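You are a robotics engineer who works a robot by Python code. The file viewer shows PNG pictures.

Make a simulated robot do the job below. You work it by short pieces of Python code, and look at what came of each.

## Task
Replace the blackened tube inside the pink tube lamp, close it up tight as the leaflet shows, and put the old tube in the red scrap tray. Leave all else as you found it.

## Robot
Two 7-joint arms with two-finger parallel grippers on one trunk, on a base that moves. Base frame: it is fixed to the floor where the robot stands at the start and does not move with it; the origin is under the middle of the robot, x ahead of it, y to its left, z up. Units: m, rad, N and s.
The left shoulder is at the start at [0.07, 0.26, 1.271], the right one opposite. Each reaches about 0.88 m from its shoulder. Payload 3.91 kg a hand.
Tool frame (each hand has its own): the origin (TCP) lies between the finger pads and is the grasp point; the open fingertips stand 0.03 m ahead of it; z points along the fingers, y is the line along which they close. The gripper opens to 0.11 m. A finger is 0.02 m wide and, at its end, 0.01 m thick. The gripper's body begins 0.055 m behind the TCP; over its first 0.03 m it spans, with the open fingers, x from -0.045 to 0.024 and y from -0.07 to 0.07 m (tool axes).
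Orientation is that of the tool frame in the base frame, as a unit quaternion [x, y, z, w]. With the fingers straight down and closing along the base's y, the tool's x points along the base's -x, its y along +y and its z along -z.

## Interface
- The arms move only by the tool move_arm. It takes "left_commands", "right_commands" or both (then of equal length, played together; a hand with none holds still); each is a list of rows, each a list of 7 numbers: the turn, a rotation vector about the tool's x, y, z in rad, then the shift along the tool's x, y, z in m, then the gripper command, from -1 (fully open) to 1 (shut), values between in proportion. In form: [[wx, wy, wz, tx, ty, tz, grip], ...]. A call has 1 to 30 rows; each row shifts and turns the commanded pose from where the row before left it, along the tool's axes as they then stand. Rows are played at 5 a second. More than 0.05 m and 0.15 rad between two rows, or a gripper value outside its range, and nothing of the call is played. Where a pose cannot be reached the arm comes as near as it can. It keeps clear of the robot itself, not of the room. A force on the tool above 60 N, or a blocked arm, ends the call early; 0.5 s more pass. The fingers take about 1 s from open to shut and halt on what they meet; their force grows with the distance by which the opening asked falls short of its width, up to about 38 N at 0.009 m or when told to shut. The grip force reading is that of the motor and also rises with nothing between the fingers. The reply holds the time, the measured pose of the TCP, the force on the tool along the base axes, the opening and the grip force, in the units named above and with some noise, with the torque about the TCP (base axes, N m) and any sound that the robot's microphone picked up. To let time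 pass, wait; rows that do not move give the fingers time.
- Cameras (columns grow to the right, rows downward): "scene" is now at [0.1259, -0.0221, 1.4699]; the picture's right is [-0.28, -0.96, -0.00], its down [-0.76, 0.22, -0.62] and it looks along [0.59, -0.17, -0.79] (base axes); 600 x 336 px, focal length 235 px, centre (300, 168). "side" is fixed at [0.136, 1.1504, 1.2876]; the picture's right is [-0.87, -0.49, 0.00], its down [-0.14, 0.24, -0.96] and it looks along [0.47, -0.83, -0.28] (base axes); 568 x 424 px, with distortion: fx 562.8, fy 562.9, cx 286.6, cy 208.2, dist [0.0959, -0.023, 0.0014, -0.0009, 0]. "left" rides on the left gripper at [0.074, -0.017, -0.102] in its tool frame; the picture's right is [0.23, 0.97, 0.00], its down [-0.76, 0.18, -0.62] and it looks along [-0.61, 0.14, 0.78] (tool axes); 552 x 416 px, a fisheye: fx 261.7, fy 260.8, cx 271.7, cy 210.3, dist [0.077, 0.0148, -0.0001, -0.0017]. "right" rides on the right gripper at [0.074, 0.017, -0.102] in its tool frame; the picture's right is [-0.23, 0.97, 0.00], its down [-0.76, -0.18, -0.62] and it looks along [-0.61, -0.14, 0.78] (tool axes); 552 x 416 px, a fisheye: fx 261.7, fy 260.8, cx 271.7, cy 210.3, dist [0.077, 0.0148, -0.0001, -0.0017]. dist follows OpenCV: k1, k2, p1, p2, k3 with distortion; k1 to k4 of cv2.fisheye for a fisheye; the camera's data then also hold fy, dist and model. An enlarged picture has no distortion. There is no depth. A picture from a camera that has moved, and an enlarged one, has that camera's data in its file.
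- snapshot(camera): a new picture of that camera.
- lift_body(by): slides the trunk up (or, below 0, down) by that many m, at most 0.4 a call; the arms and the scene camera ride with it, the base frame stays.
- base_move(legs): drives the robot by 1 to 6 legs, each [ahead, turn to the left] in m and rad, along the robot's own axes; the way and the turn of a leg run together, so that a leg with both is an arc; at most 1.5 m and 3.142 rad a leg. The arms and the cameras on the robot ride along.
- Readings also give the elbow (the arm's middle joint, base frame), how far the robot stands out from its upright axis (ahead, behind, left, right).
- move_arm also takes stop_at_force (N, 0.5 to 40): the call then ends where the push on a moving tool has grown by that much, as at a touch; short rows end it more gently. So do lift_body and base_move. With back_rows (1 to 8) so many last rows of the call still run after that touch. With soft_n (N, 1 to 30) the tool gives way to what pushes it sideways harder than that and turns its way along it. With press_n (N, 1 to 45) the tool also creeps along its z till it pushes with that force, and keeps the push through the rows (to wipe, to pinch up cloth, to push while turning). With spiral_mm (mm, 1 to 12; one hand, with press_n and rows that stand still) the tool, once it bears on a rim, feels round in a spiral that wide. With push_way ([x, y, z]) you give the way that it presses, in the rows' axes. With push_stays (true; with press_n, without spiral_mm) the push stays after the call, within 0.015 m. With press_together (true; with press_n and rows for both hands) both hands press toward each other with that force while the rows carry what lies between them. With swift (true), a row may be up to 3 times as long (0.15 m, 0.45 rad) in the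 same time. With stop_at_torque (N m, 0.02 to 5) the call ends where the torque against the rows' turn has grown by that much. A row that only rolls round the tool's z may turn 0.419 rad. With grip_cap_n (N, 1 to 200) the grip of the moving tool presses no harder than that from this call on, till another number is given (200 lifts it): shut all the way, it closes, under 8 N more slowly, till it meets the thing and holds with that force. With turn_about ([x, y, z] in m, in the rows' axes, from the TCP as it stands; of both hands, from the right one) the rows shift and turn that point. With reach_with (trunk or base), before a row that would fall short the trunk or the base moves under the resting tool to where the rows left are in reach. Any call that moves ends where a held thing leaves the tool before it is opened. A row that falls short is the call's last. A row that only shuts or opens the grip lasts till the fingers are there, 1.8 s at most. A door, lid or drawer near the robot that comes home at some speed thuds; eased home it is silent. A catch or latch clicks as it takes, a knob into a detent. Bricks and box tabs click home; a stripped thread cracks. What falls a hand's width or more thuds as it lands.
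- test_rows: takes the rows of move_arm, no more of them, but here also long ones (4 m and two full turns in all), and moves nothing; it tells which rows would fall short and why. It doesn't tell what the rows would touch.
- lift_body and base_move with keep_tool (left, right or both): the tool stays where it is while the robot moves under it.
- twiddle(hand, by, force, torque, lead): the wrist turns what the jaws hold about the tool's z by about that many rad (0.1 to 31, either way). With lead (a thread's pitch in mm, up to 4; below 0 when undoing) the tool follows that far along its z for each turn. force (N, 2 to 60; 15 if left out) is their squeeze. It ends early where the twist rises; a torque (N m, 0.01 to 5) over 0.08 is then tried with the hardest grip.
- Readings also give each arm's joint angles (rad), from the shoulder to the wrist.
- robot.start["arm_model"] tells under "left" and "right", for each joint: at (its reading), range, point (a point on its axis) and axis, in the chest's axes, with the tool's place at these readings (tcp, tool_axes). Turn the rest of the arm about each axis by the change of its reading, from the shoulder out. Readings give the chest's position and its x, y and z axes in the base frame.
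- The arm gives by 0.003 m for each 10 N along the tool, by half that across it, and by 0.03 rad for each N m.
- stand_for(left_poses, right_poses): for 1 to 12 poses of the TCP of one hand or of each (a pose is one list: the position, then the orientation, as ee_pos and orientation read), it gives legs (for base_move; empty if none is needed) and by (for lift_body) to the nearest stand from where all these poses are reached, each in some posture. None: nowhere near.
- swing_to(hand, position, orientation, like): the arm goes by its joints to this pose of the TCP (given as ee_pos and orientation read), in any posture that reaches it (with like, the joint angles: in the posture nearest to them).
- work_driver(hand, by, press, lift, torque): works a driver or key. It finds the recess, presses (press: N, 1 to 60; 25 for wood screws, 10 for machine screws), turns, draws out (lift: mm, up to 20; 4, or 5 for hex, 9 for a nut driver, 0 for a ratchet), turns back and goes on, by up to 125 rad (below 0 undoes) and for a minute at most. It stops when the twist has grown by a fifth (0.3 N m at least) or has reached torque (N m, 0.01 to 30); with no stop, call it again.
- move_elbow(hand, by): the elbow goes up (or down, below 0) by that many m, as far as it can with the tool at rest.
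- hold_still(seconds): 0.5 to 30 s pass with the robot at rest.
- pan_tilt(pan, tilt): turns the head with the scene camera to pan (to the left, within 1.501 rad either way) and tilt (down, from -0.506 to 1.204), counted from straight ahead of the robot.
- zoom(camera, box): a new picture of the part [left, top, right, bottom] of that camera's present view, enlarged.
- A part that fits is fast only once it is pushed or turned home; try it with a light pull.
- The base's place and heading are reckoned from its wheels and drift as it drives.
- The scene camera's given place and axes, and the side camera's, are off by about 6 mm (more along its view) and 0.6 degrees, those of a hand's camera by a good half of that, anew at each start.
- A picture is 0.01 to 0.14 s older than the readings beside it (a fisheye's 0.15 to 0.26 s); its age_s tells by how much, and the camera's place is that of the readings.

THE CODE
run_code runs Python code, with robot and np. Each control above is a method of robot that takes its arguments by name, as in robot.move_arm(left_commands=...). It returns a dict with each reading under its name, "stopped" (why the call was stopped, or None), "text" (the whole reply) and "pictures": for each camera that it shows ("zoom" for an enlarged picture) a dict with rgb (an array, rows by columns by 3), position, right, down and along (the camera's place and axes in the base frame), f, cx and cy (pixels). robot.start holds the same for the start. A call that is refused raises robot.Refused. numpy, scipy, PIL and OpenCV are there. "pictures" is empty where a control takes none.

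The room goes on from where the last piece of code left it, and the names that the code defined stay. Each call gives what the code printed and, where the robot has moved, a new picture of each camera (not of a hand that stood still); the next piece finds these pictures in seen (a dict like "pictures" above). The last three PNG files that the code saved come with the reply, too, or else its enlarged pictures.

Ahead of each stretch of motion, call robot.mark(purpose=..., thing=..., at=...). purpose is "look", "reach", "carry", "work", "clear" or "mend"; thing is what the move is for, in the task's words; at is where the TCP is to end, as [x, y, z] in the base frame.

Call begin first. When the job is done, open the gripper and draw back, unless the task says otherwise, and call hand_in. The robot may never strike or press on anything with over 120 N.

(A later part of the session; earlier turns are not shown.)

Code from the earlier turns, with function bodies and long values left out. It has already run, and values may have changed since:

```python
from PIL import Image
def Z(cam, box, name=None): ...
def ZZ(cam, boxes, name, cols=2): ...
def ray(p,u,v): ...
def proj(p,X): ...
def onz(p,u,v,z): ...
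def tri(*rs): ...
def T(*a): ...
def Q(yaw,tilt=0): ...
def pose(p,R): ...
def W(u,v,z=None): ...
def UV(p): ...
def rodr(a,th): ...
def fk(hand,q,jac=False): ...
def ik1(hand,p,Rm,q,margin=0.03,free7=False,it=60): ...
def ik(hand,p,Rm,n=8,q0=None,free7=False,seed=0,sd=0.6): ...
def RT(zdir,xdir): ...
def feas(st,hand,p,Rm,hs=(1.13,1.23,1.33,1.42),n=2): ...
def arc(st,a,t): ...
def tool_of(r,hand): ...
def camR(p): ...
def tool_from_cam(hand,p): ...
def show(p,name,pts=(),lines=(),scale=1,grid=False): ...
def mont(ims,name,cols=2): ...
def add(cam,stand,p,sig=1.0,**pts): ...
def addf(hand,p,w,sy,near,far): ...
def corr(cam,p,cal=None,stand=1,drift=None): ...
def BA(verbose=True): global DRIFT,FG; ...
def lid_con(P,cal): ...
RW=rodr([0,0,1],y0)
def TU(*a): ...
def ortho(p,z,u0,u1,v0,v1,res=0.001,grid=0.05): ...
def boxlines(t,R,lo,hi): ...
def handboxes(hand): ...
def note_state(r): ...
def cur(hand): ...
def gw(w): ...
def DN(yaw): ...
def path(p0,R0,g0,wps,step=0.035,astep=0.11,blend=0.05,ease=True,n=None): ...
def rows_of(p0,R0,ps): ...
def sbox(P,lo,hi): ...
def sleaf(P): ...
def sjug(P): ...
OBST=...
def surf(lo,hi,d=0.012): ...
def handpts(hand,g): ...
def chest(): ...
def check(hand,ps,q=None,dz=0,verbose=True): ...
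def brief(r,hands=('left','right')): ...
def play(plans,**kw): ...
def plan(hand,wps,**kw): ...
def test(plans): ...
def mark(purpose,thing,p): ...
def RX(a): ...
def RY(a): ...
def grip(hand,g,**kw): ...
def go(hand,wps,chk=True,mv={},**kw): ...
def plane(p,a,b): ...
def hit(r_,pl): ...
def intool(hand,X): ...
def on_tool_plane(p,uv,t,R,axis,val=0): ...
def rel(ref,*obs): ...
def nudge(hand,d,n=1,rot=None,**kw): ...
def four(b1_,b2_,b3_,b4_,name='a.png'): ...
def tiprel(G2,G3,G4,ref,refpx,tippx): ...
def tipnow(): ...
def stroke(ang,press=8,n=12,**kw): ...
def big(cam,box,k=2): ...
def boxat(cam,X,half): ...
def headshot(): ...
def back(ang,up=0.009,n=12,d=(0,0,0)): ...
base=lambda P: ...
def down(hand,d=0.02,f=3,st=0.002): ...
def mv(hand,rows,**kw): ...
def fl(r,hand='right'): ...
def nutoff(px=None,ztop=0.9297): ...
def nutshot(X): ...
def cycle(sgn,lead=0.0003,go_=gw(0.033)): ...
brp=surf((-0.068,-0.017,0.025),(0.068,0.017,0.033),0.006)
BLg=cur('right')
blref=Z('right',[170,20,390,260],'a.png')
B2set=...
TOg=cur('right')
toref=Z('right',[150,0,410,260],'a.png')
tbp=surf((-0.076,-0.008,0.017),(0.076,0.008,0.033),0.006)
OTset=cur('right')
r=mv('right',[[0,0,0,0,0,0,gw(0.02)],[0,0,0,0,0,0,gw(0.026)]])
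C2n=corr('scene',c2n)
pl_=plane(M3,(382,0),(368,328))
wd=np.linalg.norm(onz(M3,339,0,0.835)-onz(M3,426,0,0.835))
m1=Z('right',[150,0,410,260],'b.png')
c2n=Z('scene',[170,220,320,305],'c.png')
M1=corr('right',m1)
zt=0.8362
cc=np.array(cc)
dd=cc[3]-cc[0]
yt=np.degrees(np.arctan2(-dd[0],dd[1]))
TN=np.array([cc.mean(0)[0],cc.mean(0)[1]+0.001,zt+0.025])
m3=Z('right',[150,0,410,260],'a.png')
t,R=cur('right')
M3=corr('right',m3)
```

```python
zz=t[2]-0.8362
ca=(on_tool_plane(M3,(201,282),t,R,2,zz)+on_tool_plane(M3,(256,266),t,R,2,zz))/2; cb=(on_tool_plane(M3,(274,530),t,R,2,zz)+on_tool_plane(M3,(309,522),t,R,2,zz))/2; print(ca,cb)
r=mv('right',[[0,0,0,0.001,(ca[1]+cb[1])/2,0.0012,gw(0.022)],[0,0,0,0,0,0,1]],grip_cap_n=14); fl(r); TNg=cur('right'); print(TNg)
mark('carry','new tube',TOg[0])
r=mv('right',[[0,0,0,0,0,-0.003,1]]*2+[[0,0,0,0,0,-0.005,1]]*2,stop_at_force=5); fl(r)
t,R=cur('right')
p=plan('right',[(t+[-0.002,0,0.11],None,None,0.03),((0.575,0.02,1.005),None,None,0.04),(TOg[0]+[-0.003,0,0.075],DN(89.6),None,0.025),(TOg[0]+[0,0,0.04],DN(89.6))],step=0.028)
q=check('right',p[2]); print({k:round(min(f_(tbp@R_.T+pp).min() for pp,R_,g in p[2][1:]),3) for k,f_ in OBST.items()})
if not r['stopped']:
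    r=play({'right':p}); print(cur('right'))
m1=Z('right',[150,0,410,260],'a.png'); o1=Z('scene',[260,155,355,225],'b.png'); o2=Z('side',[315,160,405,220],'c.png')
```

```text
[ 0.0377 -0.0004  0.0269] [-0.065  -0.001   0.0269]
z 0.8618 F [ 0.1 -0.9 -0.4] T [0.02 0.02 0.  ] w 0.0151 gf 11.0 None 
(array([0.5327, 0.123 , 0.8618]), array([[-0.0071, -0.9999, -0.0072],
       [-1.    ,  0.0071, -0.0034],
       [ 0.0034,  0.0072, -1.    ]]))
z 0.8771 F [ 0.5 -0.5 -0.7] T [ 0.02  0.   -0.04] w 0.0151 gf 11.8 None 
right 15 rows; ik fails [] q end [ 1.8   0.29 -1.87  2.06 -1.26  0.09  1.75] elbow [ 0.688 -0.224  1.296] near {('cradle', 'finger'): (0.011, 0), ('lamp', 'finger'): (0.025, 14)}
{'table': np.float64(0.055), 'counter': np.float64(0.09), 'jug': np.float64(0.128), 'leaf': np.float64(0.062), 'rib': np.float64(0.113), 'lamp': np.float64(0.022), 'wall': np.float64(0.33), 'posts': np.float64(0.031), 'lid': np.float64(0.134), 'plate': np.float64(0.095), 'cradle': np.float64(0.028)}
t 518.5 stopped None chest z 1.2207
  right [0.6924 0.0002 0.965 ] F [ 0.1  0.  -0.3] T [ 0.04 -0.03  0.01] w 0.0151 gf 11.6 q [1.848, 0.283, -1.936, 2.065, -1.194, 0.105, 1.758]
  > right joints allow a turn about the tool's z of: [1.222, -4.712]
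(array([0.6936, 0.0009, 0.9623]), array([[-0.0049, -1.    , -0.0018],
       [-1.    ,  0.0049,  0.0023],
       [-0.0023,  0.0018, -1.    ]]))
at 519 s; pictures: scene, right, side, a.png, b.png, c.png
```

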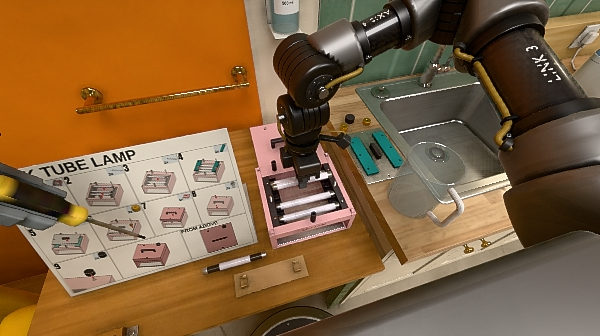

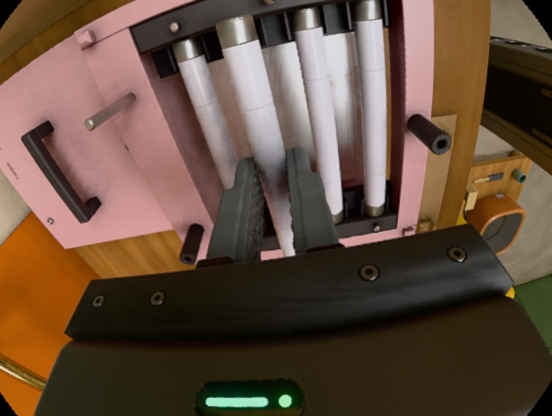

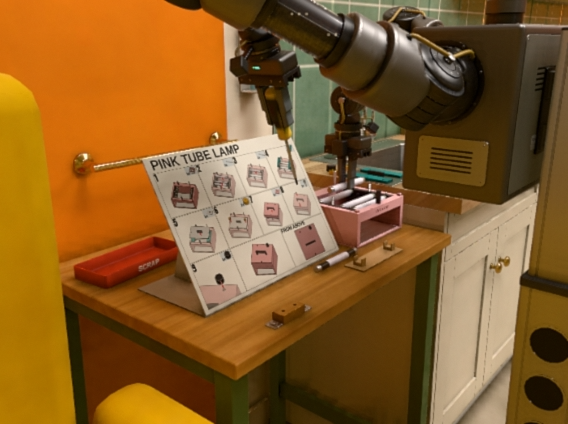

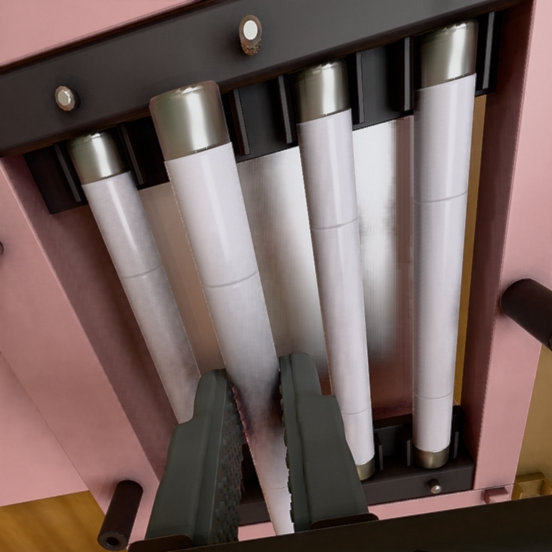

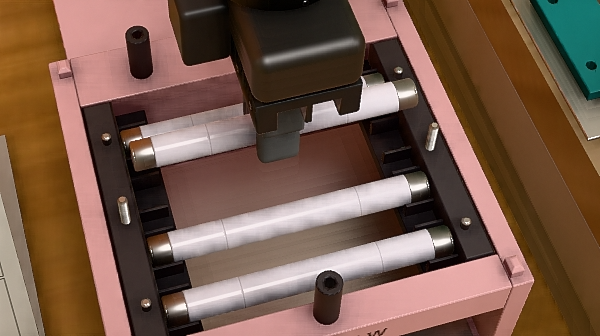

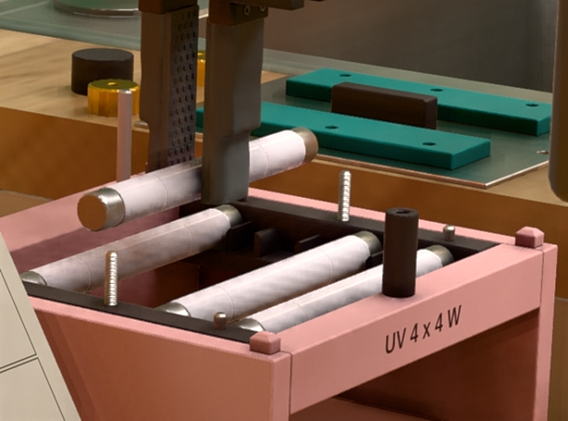

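```python
go('right',[((0.6929,0.0012,0.943),DN(89.6))],step=0.01)
m1=Z('right',[150,0,410,260],'a.png'); o1=Z('scene',[260,155,355,225],'b.png'); Image.fromarray(toref['rgb']).save('c.png')
```

```text
right 4 rows; ik fails [] q end [ 1.81  0.27 -1.96  2.05 -1.18  0.06  1.75] elbow [ 0.69  -0.217  1.297] near {('lamp', 'finger'): (0.006, 3)}
t 519.8 stopped None chest z 1.2207
  right [0.6935 0.0003 0.9439] F [ 0.6 -0.7  0.4] T [-0.02 -0.01  0.  ] w 0.0151 gf 11.4 q [1.803, 0.278, -1.955, 2.049, -1.183, 0.056, 1.745]
  > right joints allow a turn about the tool's z of: [1.222, -4.887]
  now [0.6931 0.0008 0.9422] z [-0.0013  0.0032 -1.    ] x [-0.0059 -1.     -0.0032]
at 520 s; pictures: scene, right, side, a.png, b.png, c.png
```

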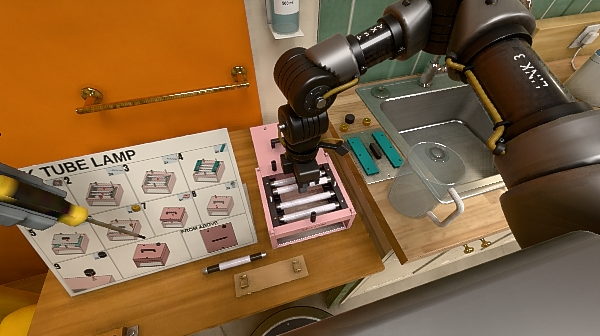

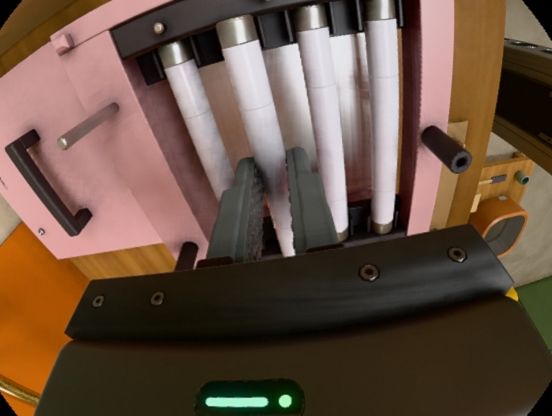

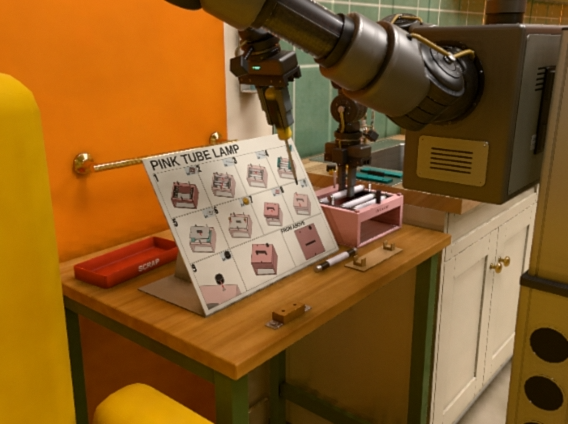

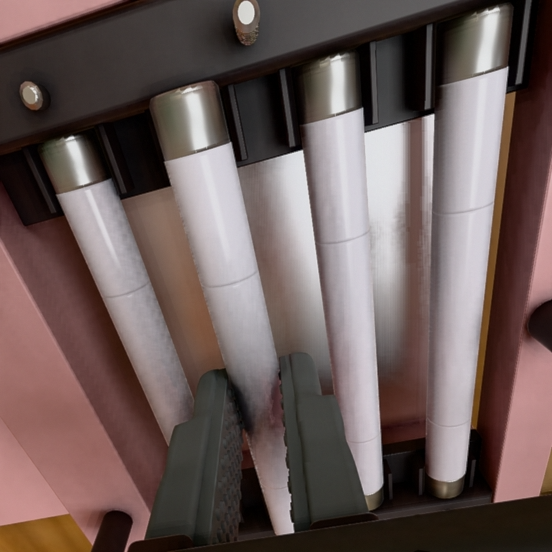

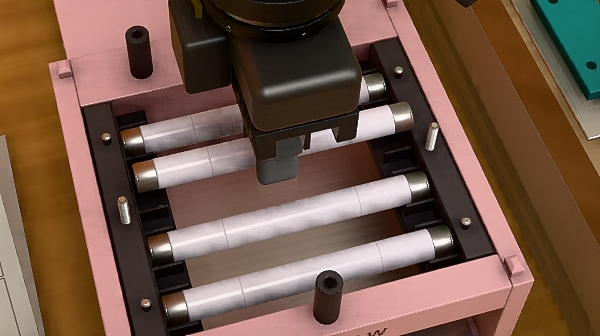

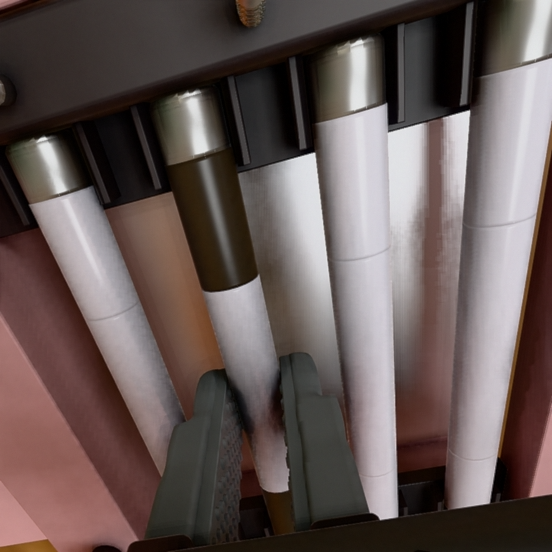

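```python
M1=corr('right',m1); TR=corr('right',toref); t,R=cur('right')
def mid(p,a,b,zz): return (UV(onz(p,*a,zz))+UV(onz(p,*b,zz)))/2
ref=mid(TR,(168,166),(233,146),0.897)-(mid(TR,(29,205),(91,187),0.897)+mid(TR,(316,124),(387,104),0.897))/2
now=mid(M1,(165,161),(231,142),t[2]-0.0256)-(mid(M1,(56,195),(112,179),0.897)+mid(M1,(301,125),(363,108),0.897))/2
print(ref,now)
ref2=mid(TR,(204,291),(259,276),0.897)-(mid(TR,(86,320),(139,303),0.897)+mid(TR,(332,261),(389,248),0.897))/2
now2=mid(M1,(203,286),(258,272),t[2]-0.0256)-(mid(M1,(104,297),(150,283),0.897)+mid(M1,(317,243),(370,232),0.897))/2
print(ref2,now2)
O1=corr('scene',o1)
print('left end',UV(onz(O1,146,178,t[2]-0.0256)),UV(onz(O1,134,144,0.897)),UV(onz(O1,159,250,0.897)))
print('right end',UV(onz(O1,402,117,t[2]-0.0256)),UV(onz(O1,376,86,0.897)),UV(onz(O1,417,187,0.897)))
```

```text
[-0.0006 -0.0001  0.    ] [-0.0013 -0.0012  0.0196]
[-0.0001 -0.0002  0.    ] [-0.0011 -0.0011  0.0196]
left end [0.6919 0.0675 0.9166] [0.7273 0.0678 0.897 ] [0.66   0.0694 0.897 ]
right end [ 0.6912 -0.0732  0.9166] [ 0.7277 -0.0732  0.897 ] [ 0.6585 -0.0716  0.897 ]
at 520 s; pictures: none, as the robot has not moved
```

```python
t,R=cur('right'); dl_=R.T@np.array([0.0008,0.0011,0])
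mark('work','new tube',(0.6935,0.0018,0.9225))
r=mv('right',[[0,0,0,dl_[0],dl_[1],0.001,1]]+[[0,0,0,0,0,0.002,1]]*12,stop_at_force=4); fl(r); print(cur('right')[0])
m1=Z('right',[150,0,410,260],'a.png'); o1=Z('scene',[260,155,355,225],'b.png')
```

```text
z 0.9249 F [ 1.4  1.9 -0.6] T [-0.04  0.02  0.04] w 0.0151 gf 11.5 stopped in row 12 (right hand): the force on the tool changed by as much as was asked; the commanded pose now lies on the row's line, as far along as the tool got snap
[0.6937 0.0019 0.9249]
at 523 s; pictures: scene, right, side, a.png, b.png
```

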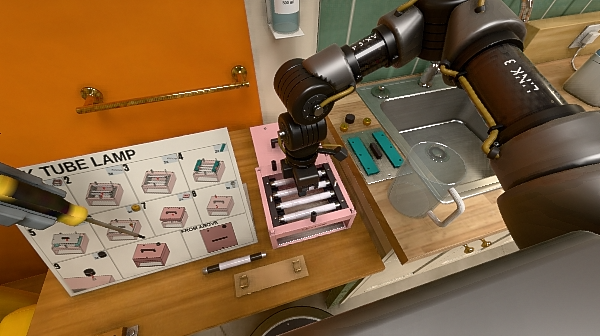

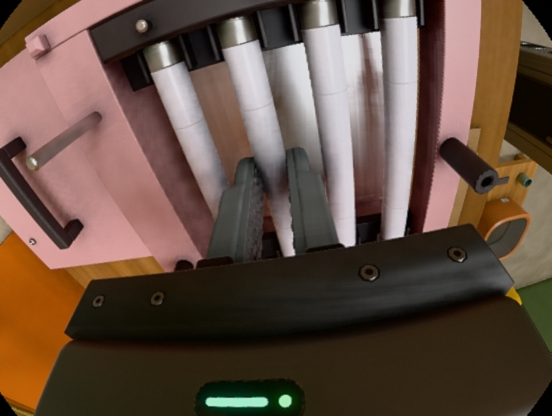

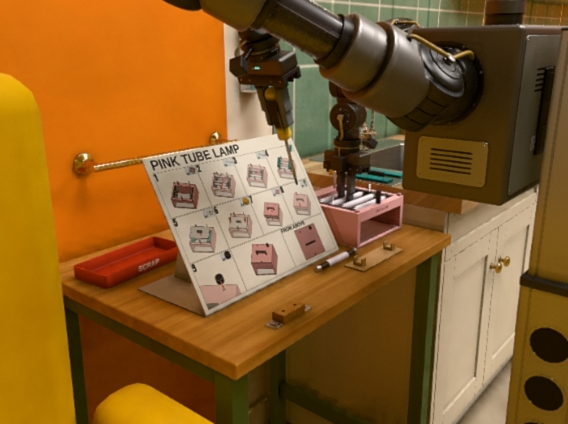

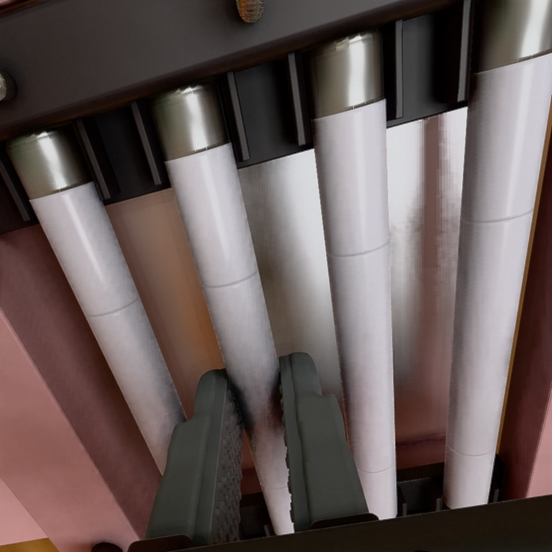

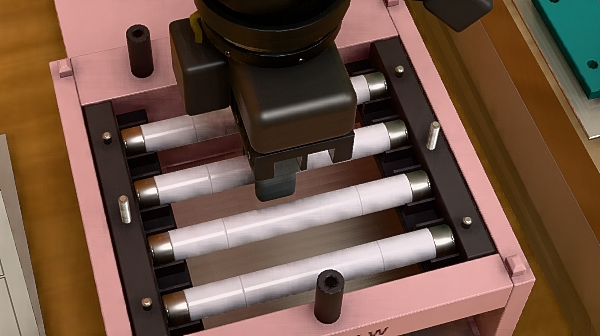

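```python
r=mv('right',[[0,0,0,0,0,0,1]]*6,press_n=8); fl(r)
o1=Z('scene',[260,155,355,225],'b.png')
t0_=cur('right')[0]
r=mv('right',[[0,0,0,0,0,-0.0008,1]]*4+[[0,0,0,0,0,0,1]]*2); fl(r)
m1=Z('right',[150,0,410,260],'a.png')
```

```text
z 0.9248 F [0.7 1.4 7. ] T [0.02 0.02 0.03] w 0.0151 gf 12.3 None 
z 0.9248 F [0.3 2.5 0.3] T [ 0.03  0.03 -0.01] w 0.0151 gf 11.5 None
at 525 s; pictures: scene, side, b.png, a.png
```

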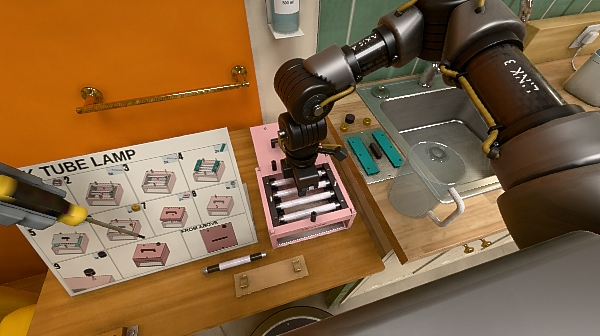

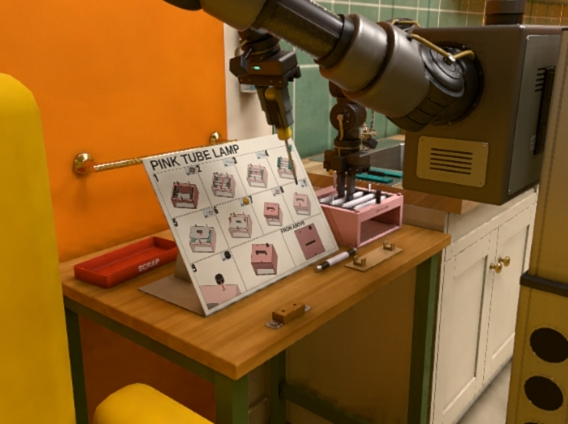

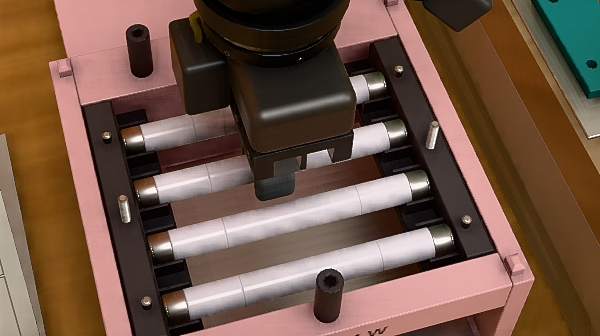

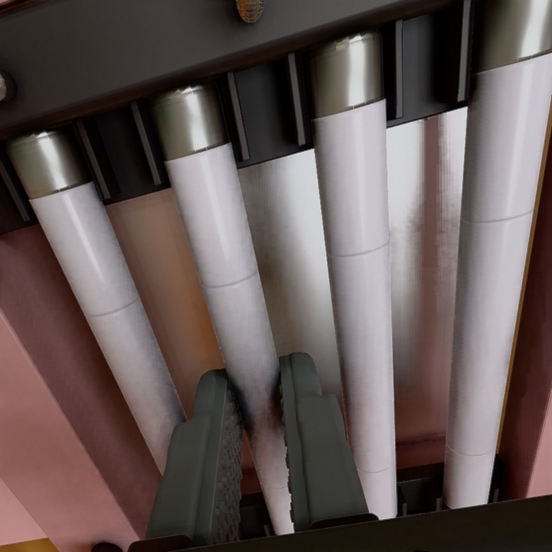

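```python
r=mv('right',[[0,0,0,0,0,-0.0011,1]]+[[0,0,0,0,0,0,1]]*3); fl(r)
m1=Z('right',[150,0,410,260],'a.png')
```

```text
z 0.9248 F [ 0.4  2.9 -2. ] T [ 0.02 -0.02  0.04] w 0.0151 gf 10.9 None
at 526 s; pictures: scene, side, a.png
```

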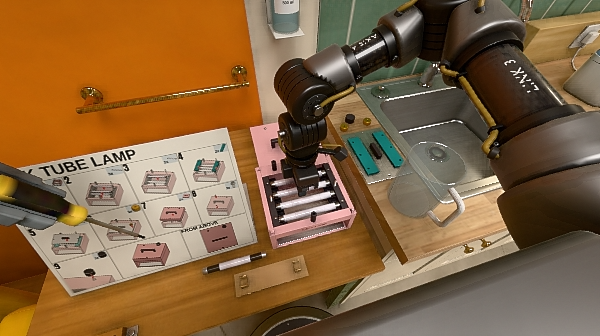

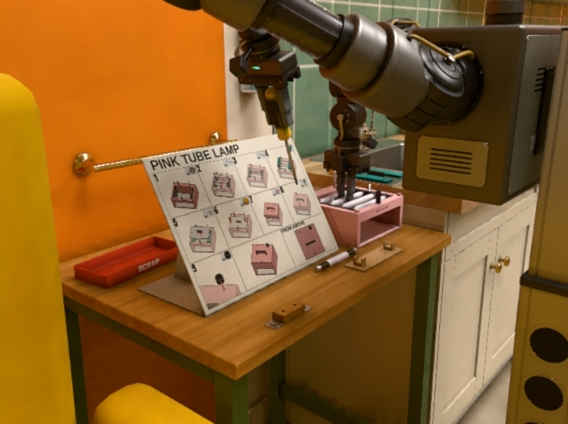

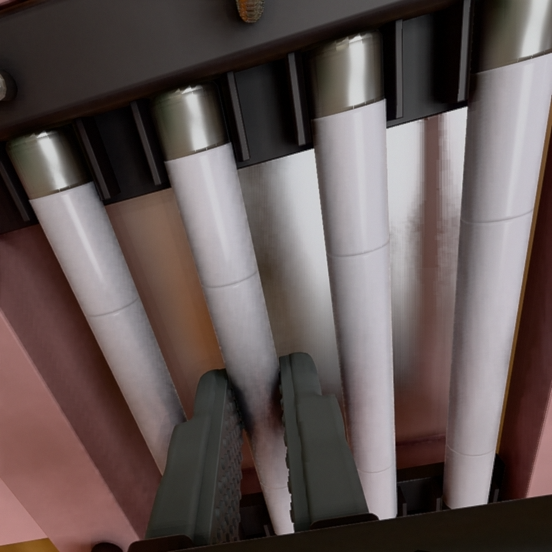

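```python
t,R=cur('right'); mark('clear','new tube',t+[0,0,0.05])
r=mv('right',[[0,0,0,0,0,0,gw(0.023)]]); fl(r)
mark('reach','left teal bar',B2set[0])
b=B2set[0]
go('right',[(t+[0,0,0.035],None,None,0.005),(t+[0.003,-0.012,0.08],DN(100),None,0.025),(b+[-0.003,0.012,0.065],DN(172),gw(0.043),0.025),(b+[0,0,0.025],DN(180))],astep=0.13)
m1=Z('right',[170,20,390,260],'a.png'); o1=Z('scene',[260,155,355,225],'b.png'); o2=Z('side',[315,160,405,220],'c.png')
```

```text
z 0.924 F [ 0.3  0.8 -0.7] T [-0.    0.02 -0.01] w 0.0228 gf 0.1 None 
right 16 rows; ik fails [] q end [ 1.97  0.7  -2.19  1.94 -1.14  0.16 -0.39] elbow [ 0.614 -0.368  1.325] near {('lamp', 'finger'): (-0.002, 0), ('plate', 'finger'): (0.012, 15)}
t 531.2 stopped None chest z 1.2218
  right [ 0.746  -0.1953  0.9696] F [ 0.4 -0.2  0.2] T [0.04 0.03 0.  ] w 0.0431 gf 0.0 q [1.976, 0.703, -2.178, 1.948, -1.15, 0.159, -0.389]
  > right joints allow a turn about the tool's z of: [3.316, -2.618]
  now [ 0.748  -0.1957  0.9681] z [ 0.0032 -0.0019 -1.    ] x [1.     0.0023 0.0032]
at 531 s; pictures: scene, right, side, a.png, b.png, c.png
```

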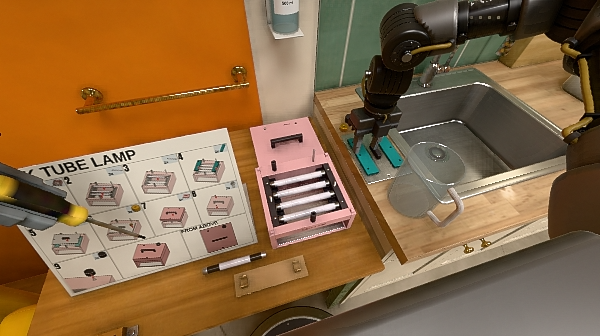

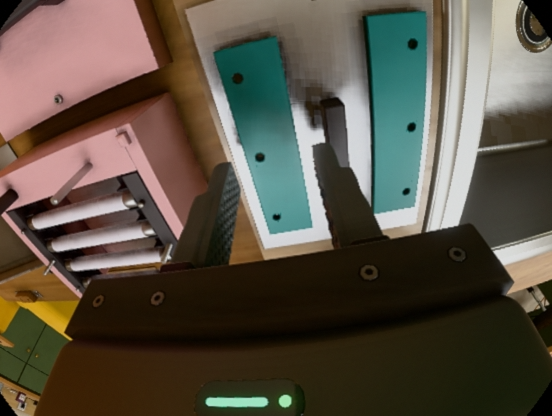

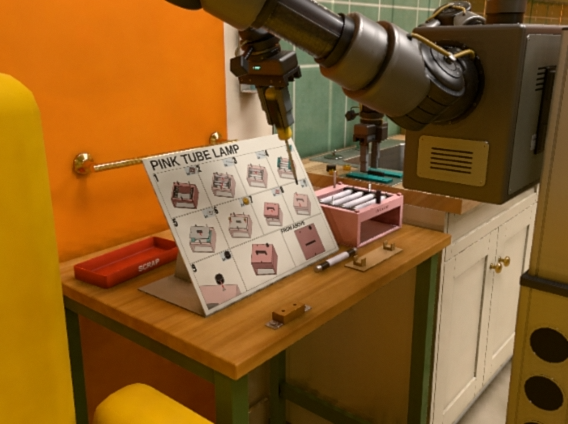

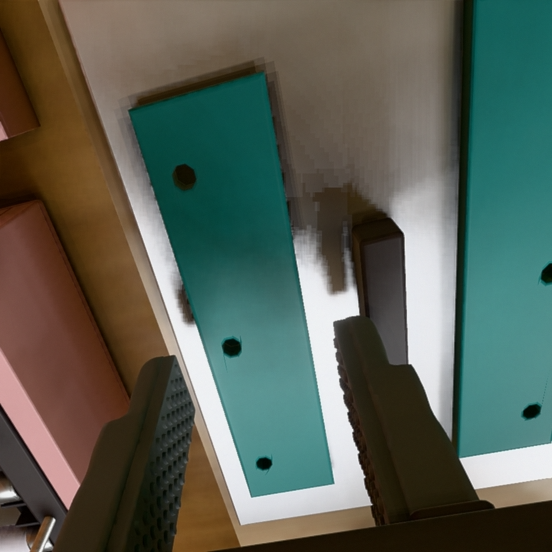

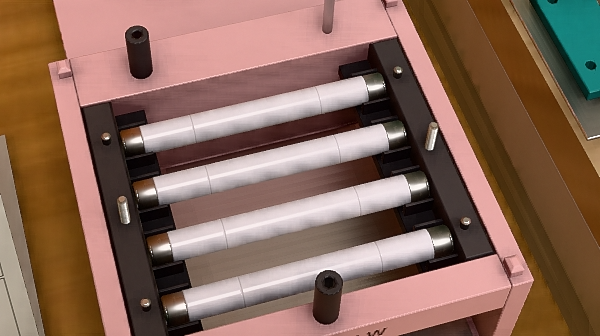

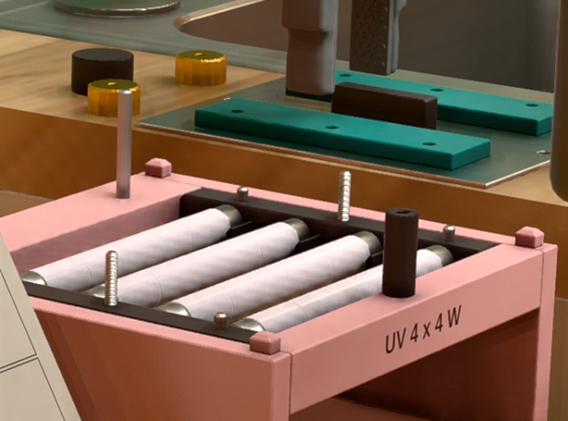

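```python
M1=corr('right',m1); zb_=0.9168
cs=np.array([UV(onz(M1,*uv,zb_)) for uv in [(129,109),(266,72),(251,497),(334,483)]]); print(cs,cs.mean(0))
dd=(cs[0]+cs[1]-cs[2]-cs[3]); yb=np.degrees(np.arctan2(dd[1],dd[0])); print(yb)
b=np.array([cs.mean(0)[0]+0.0005,cs.mean(0)[1],0.9432])
go('right',[(b,DN(180+yb),gw(0.041))],step=0.01)
r=mv('right',[[0,0,0,0,0,0,1]],grip_cap_n=30); fl(r); print(cur('right'))
m3=Z('right',[170,20,390,260],'a.png'); Image.fromarray(blref['rgb']).save('b.png')
```

```text
[[ 0.8131 -0.1775  0.9168]
 [ 0.8127 -0.2116  0.9168]
 [ 0.6799 -0.1773  0.9168]
 [ 0.6802 -0.2109  0.9168]] [ 0.7465 -0.1943  0.9168]
-0.21289971641566902
right 5 rows; ik fails [] q end [ 1.92  0.7  -2.19  1.92 -1.11  0.11 -0.39] elbow [ 0.619 -0.366  1.308] near {('counter', 'finger'): (0.005, 4), ('plate', 'finger'): (-0.004, 4)}
t 532.8 stopped None chest z 1.2218
  right [ 0.7469 -0.1939  0.9463] F [0.8 0.7 0.1] T [ 0.   -0.01  0.03] w 0.0431 gf 0.1 q [1.92, 0.695, -2.183, 1.934, -1.124, 0.115, -0.389]
  > right joints allow a turn about the tool's z of: [3.316, -2.618]
  now [ 0.7462 -0.1935  0.9444] z [ 0.0002 -0.0048 -1.    ] x [1.     0.0018 0.0002]
z 0.9449 F [ 0.  -0.   0.1] T [-0.03 -0.03 -0.01] w 0.0335 gf 29.3 None 
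(array([ 0.7479, -0.1939,  0.9449]), array([[ 1.    ,  0.0027,  0.0009],
       [ 0.0027, -1.    , -0.0044],
       [ 0.0009,  0.0044, -1.    ]]))
at 534 s; pictures: scene, right, side, a.png, b.png
```

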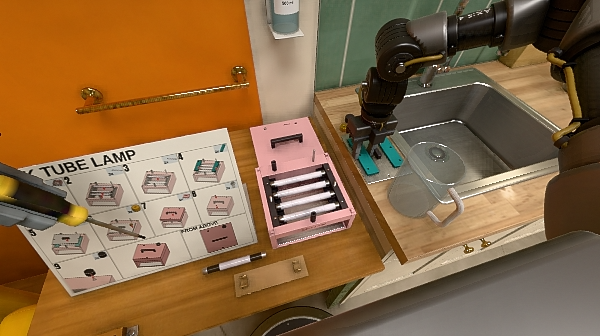

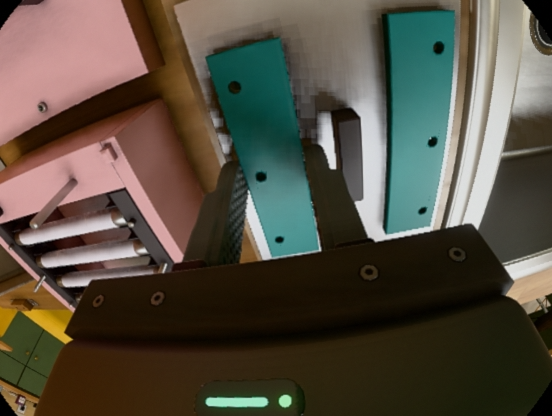

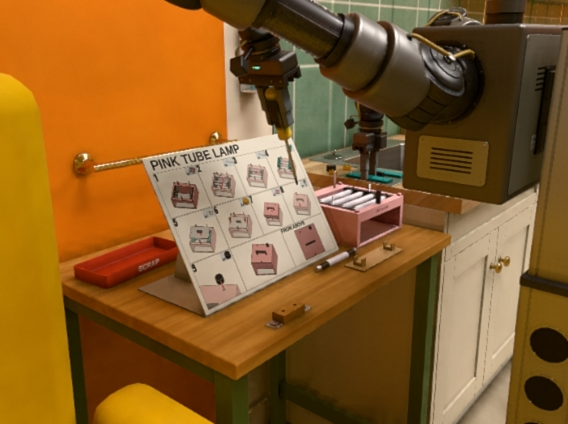

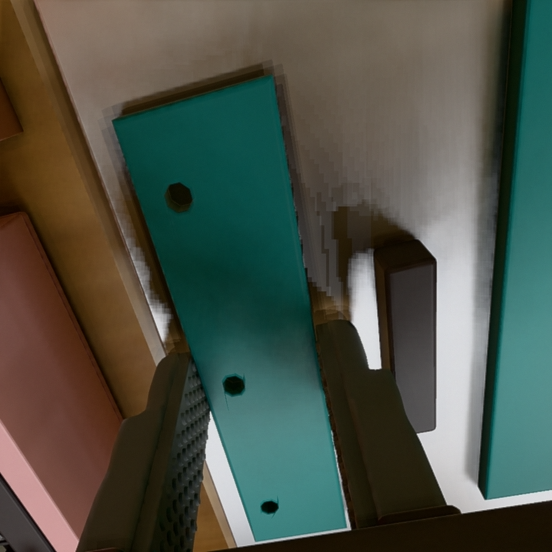

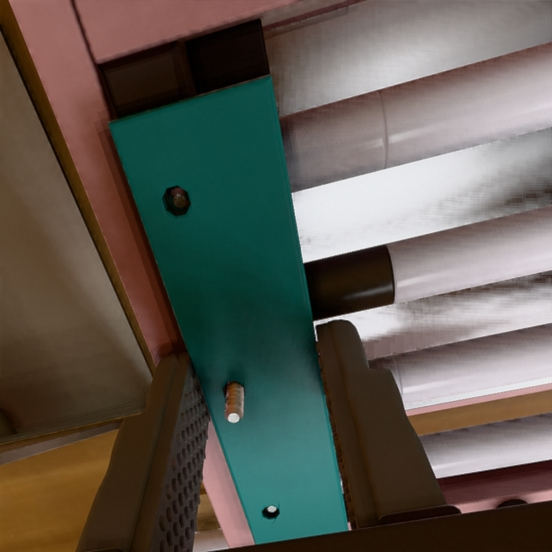

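```python
t,R=cur('right'); M3=corr('right',m3); BLR=corr('right',blref)
hz=t[2]-zb_
Hin=np.array([on_tool_plane(M3,uv,t,R,2,hz) for uv in [(179,197),(234,385),(270,507)]])
Href=np.array([on_tool_plane(BLR,uv,BLg[0],BLg[1],2,BLg[0][2]-0.914) for uv in [(177,200),(234,391),(271,512)]]); print(Hin,Href)
SL=np.array([0.677,0.0826]); yL=-0.5
def pose_for(Hin,stud,yawL,ztop):
    dd=Hin[0]-Hin[2]; a=np.degrees(np.arctan2(dd[1],dd[0])); Rn=DN(180+yawL+a)
    return np.r_[stud,ztop]-Rn@Hin[1],Rn
tg,Rn=pose_for(Hin,SL,yL,0.914); print(tg,BLg[0],np.degrees(np.arctan2(-Rn[1,0],-Rn[0,0])))
mark('carry','left teal bar',tg)
p=plan('right',[(t+[0,0,0.02],None,None,0.004),(t+[-0.002,0.008,0.07],None,None,0.025),((0.69,-0.04,1.015),Rn,None,0.05),(tg+[0,-0.004,0.065],Rn,None,0.02),(tg+[0,0,0.026],Rn)],step=0.026)
check('right',p[2]); print({k:round(min(f_(brp@R_.T+pp).min() for pp,R_,g in p[2][2:]),3) for k,f_ in OBST.items()})
r=play({'right':p}); print(cur('right'))
m1=Z('right',[170,20,390,260],'a.png'); o1=Z('scene',[250,165,320,235],'b.png'); o2=Z('side',[310,170,370,215],'c.png')
```

```text
[[ 0.0475 -0.008   0.0281]
 [-0.0028 -0.0081  0.0281]
 [-0.0529 -0.0081  0.0281]] [[ 0.0473 -0.0084  0.0266]
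 [-0.0038 -0.0083  0.0266]
 [-0.0539 -0.0079  0.0266]]
[0.6797 0.0745 0.9421] [0.6784 0.0751 0.9406] 179.52823393411785
right 16 rows; ik fails [] q end [ 1.89  0.07 -1.95  1.98 -1.12  0.15  0.32] elbow [ 0.689 -0.142  1.33 ] near {('counter', 'finger'): (0.016, 0), ('plate', 'finger'): (0.007, 0), ('leaf', 'body'): (0.024, 15)}
{'table': np.float64(0.117), 'counter': np.float64(0.057), 'jug': np.float64(0.045), 'leaf': np.float64(0.049), 'rib': np.float64(0.132), 'lamp': np.float64(0.028), 'wall': np.float64(0.23), 'posts': np.float64(0.014), 'lid': np.float64(0.103), 'plate': np.float64(0.046), 'cradle': np.float64(0.113)}
t 538.1 stopped None chest z 1.2205
  right [0.6787 0.0746 0.9704] F [ 0.4 -0.  -0.7] T [-0.02 -0.01 -0.01] w 0.0335 gf 29.4 q [1.899, 0.077, -1.953, 1.988, -1.114, 0.161, 0.323]
  > right joints allow a turn about the tool's z of: [2.618, -3.316]
(array([0.6795, 0.075 , 0.9696]), array([[ 1.    , -0.0091, -0.    ],
       [-0.0091, -0.9999,  0.0052],
       [-0.0001, -0.0052, -1.    ]]))
at 538 s; pictures: scene, right, side, a.png, b.png, c.png
```

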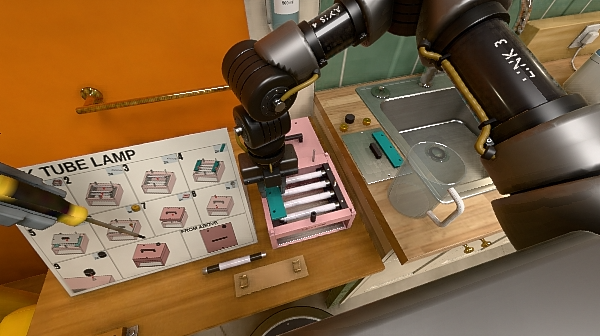

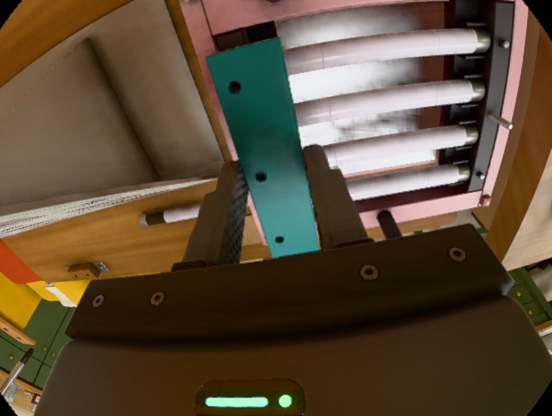

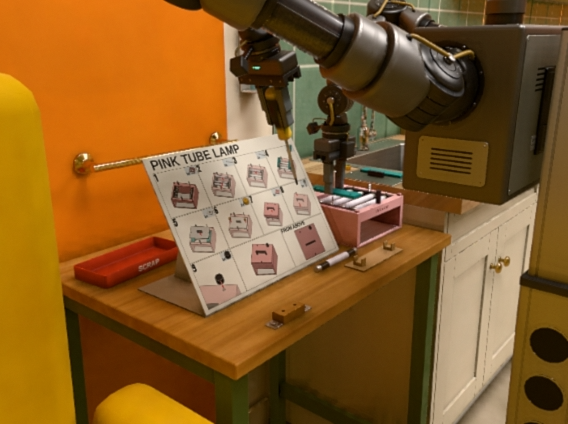

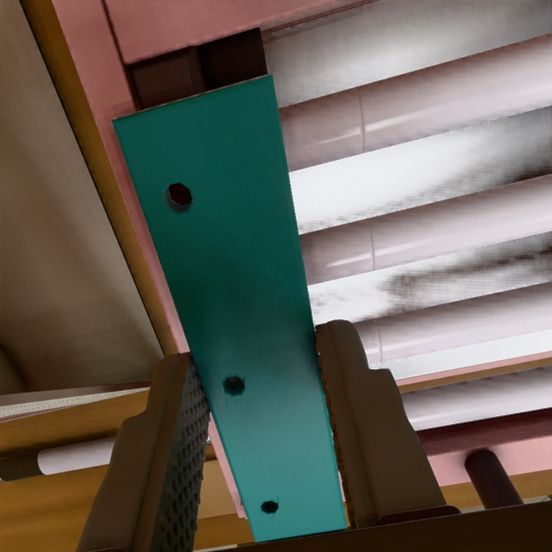

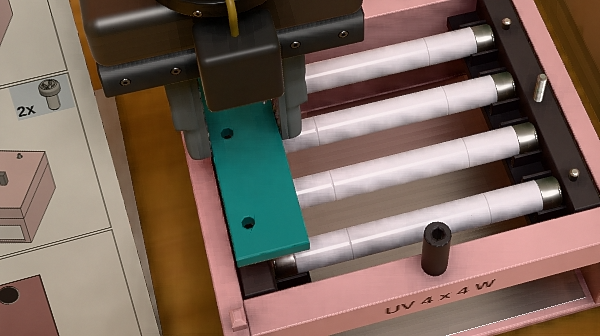

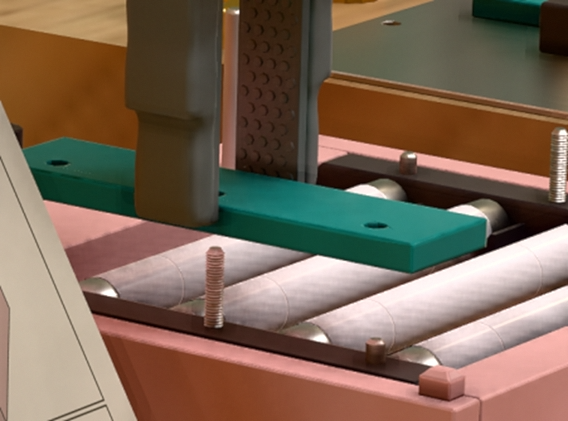

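```python
t,R=cur('right'); M1=corr('right',m1); O2=corr('side',o2,stand=0); O1=corr('scene',o1)
print('corner now',UV(onz(M1,124,64,0.906)),'ref',UV(onz(BLR,97,63,0.906)),'ring now',UV(onz(M1,362,118,0.903)),'ref',UV(onz(BLR,385,128,0.903)))
holes=Hin@R.T+t; print(holes,'ref',Href@BLg[1].T+BLg[0])
def side_lat(p,uv,X):  # lateral miss (m) of point X seen at uv, across the line of sight
    o,d=ray(p,*uv); n=np.cross(d,[0,0,1]); n/=np.linalg.norm(n); return round(float((o-W(*X))@n),4),(RW.T@n).round(2)
print('side: front hole',side_lat(O2,(376,225),holes[2]),'front pin',side_lat(O2,(374,340),(0.627,0.083,0.911)),'rear hole',side_lat(O2,(59,162),holes[0]),'stud',side_lat(O2,(216,248),(0.677,0.0826,0.927)))
print('scene holes',UV(onz(O1,227,133,holes[1][2])),UV(onz(O1,248,223,holes[2][2])),'right stud',UV(onz(O1,542,77,0.927)),'right pins',UV(onz(O1,506,22,0.911)),UV(onz(O1,575,172,0.911)))
```

```text
corner now [0.7535 0.0932 0.906 ] ref [0.753  0.0919 0.906 ] ring now [0.7278 0.0355 0.903 ] ref [0.7271 0.0344 0.903 ]
[[0.7271 0.0827 0.9416]
 [0.6768 0.0832 0.9416]
 [0.6267 0.0837 0.9416]] ref [[0.7259 0.0828 0.9141]
 [0.6748 0.0834 0.914 ]
 [0.6247 0.0836 0.9138]]
side: front hole (-0.001, array([-0.84, -0.54,  0.  ])) front pin (-0.0006, array([-0.84, -0.54,  0.  ])) rear hole (-0.0004, array([-0.81, -0.59,  0.  ])) stud (-0.0, array([-0.82, -0.57,  0.  ]))
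scene holes [0.6779 0.0823 0.9416] [0.6275 0.083  0.9416] right stud [ 0.675  -0.0835  0.927 ] right pins [ 0.7251 -0.0838  0.911 ] [ 0.6253 -0.084   0.911 ]
at 538 s; pictures: none, as the robot has not moved
```

```python
dl_=R.T@np.array([-0.0011,0.0003,0])
mark('work','left teal bar',tg)
r=mv('right',[[0,0,0,dl_[0],dl_[1],0.002,1]]+[[0,0,0,0,0,0.002,1]]*15,stop_at_force=3.5); fl(r); print(cur('right')[0])
m1=Z('right',[170,20,390,260],'a.png'); o2=Z('side',[310,170,370,215],'c.png')
```

```text
z 0.9621 F [ 0.3 -1.3  0.4] T [-0.03 -0.02  0.  ] w 0.0335 gf 29.3 stopped in row 6 (right hand): the force on the tool changed by as much as was asked; the commanded pose now lies on the row's line, as far along as the tool got 
[0.6781 0.0745 0.9621]
at 540 s; pictures: scene, right, side, a.png, c.png
```

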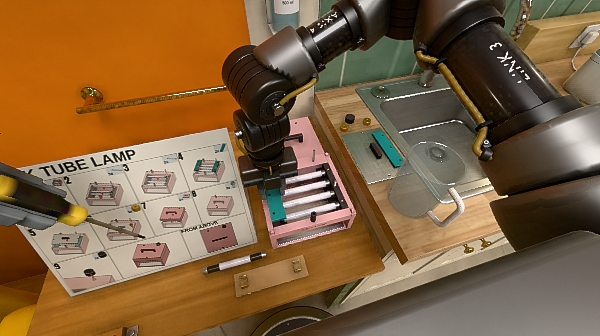

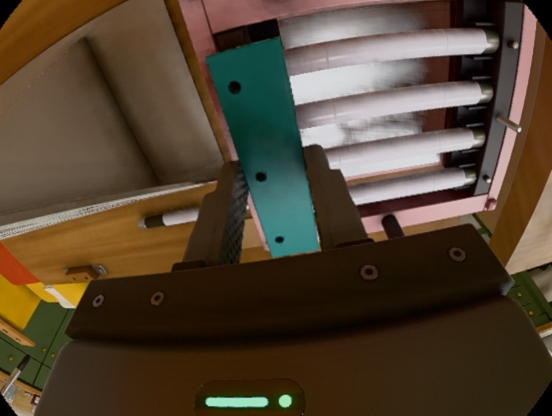

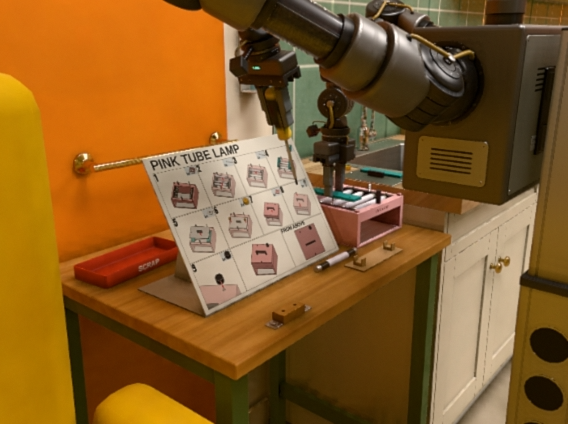

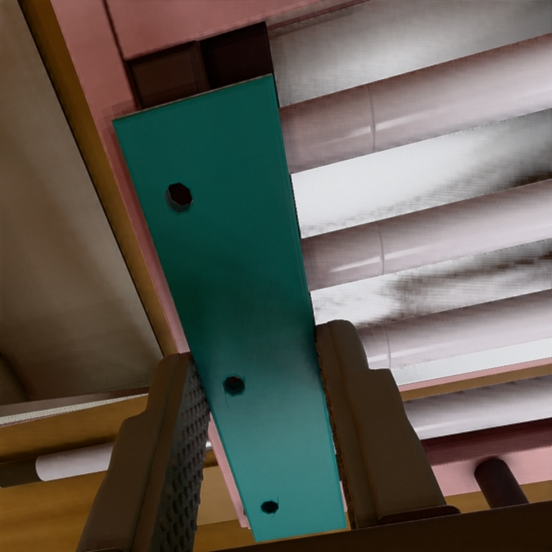

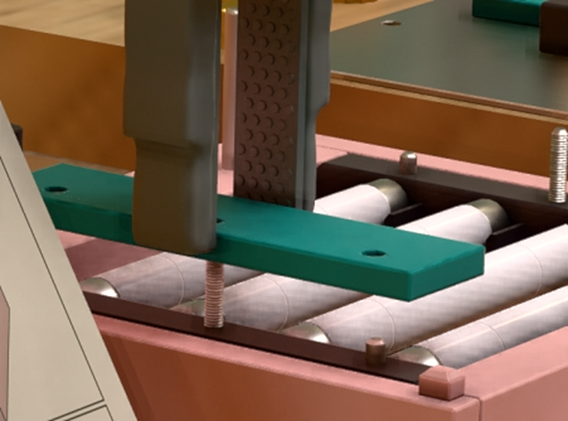

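```python
t,R=cur('right'); print(t,R); M1=corr('right',m1); O2=corr('side',o2,stand=0)
print('corner now',UV(onz(M1,123,60,0.906)),'ref',UV(onz(BLR,97,63,0.906)),'ring now',UV(onz(M1,372,119,0.903)),'ref',UV(onz(BLR,385,128,0.903)))
holes=Hin@R.T+t; print(holes)
print('side: front hole',side_lat(O2,(373,253),holes[2]),'rear hole',side_lat(O2,(56,189),holes[0]))
o1=Z('scene',[250,165,320,235],'b.png'); m2=Z('right',[215,60,295,140],'a.png'); m4=Z('right',[380,10,552,230],'c.png')
```

```text
[0.6781 0.0745 0.9621] [[ 1.     -0.009  -0.0016]
 [-0.009  -1.      0.0022]
 [-0.0016 -0.0022 -1.    ]]
corner now [0.7525 0.0908 0.906 ] ref [0.753  0.0919 0.906 ] ring now [0.7264 0.0335 0.903 ] ref [0.7271 0.0344 0.903 ]
[[0.7257 0.0822 0.9339]
 [0.6754 0.0827 0.934 ]
 [0.6253 0.0831 0.9341]]
side: front hole (-0.0029, array([-0.84, -0.54,  0.  ])) rear hole (-0.0025, array([-0.81, -0.59,  0.  ]))
at 540 s; pictures: b.png, a.png, c.png
```

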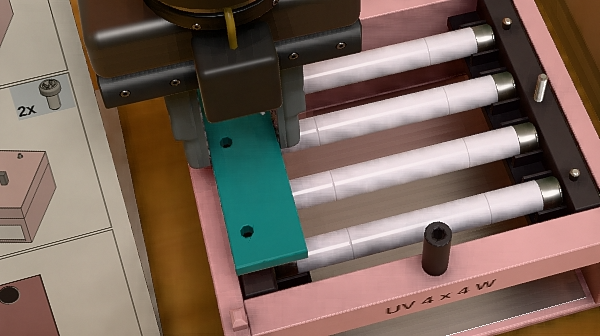

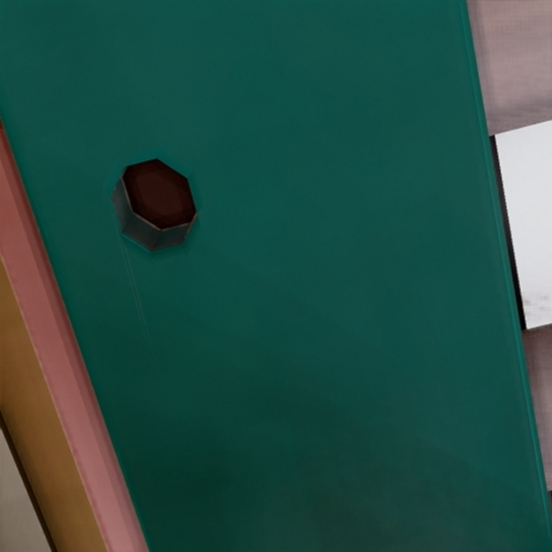

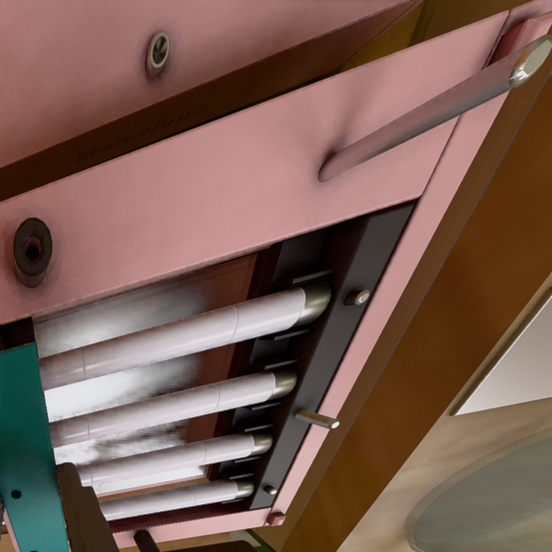

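```python
O1=corr('scene',o1)
print('ref stud',UV(onz(BLR,234,417,0.927)),'ref pin',UV(onz(BLR,179,200,0.911)))
print('scene holes',UV(onz(O1,226,142,0.9345)),UV(onz(O1,247,231,0.9345)),'right stud',UV(onz(O1,542,77,0.927)),'right pins',UV(onz(O1,506,22,0.911)),UV(onz(O1,575,172,0.911)))
# left stud and pins as the head camera saw them before the bar came (same head pose)
print('front post',UV(onz(O1,438,233,0.939)))
```

```text
ref stud [0.6746 0.0829 0.927 ] ref pin [0.7253 0.0829 0.911 ]
scene holes [0.6774 0.0834 0.9345] [0.6273 0.0838 0.9345] right stud [ 0.6749 -0.0837  0.927 ] right pins [ 0.725 -0.084  0.911] [ 0.6253 -0.0842  0.911 ]
front post [ 0.5994 -0.0007  0.939 ]
at 540 s; pictures: none, as the robot has not moved
```

```python
dl_=R.T@np.array([-0.0013,-0.001,0])
r=mv('right',[[0,0,0,dl_[0],dl_[1],-0.0008,1],[0,0,0,0,0,0,1]]); fl(r)
r=mv('right',[[0,0,0,0,0,0.002,1]]*13,stop_at_force=3.5); fl(r); print(cur('right')[0])
m1=Z('right',[170,20,390,260],'a.png'); o2=Z('side',[310,170,370,215],'c.png')
```

```text
z 0.9629 F [ 0.2  0.  -0.5] T [ 0.03 -0.   -0.01] w 0.0335 gf 29.3 None 
z 0.9462 F [ 1.3  0.3 -0.6] T [ 0.   -0.02  0.01] w 0.0335 gf 29.6 stopped in row 10 (right hand): the force on the tool changed by as much as was asked; the commanded pose now lies on the row's line, as far along as the tool got 
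[0.6782 0.0739 0.9462]
at 543 s; pictures: scene, right, side, a.png, c.png
```

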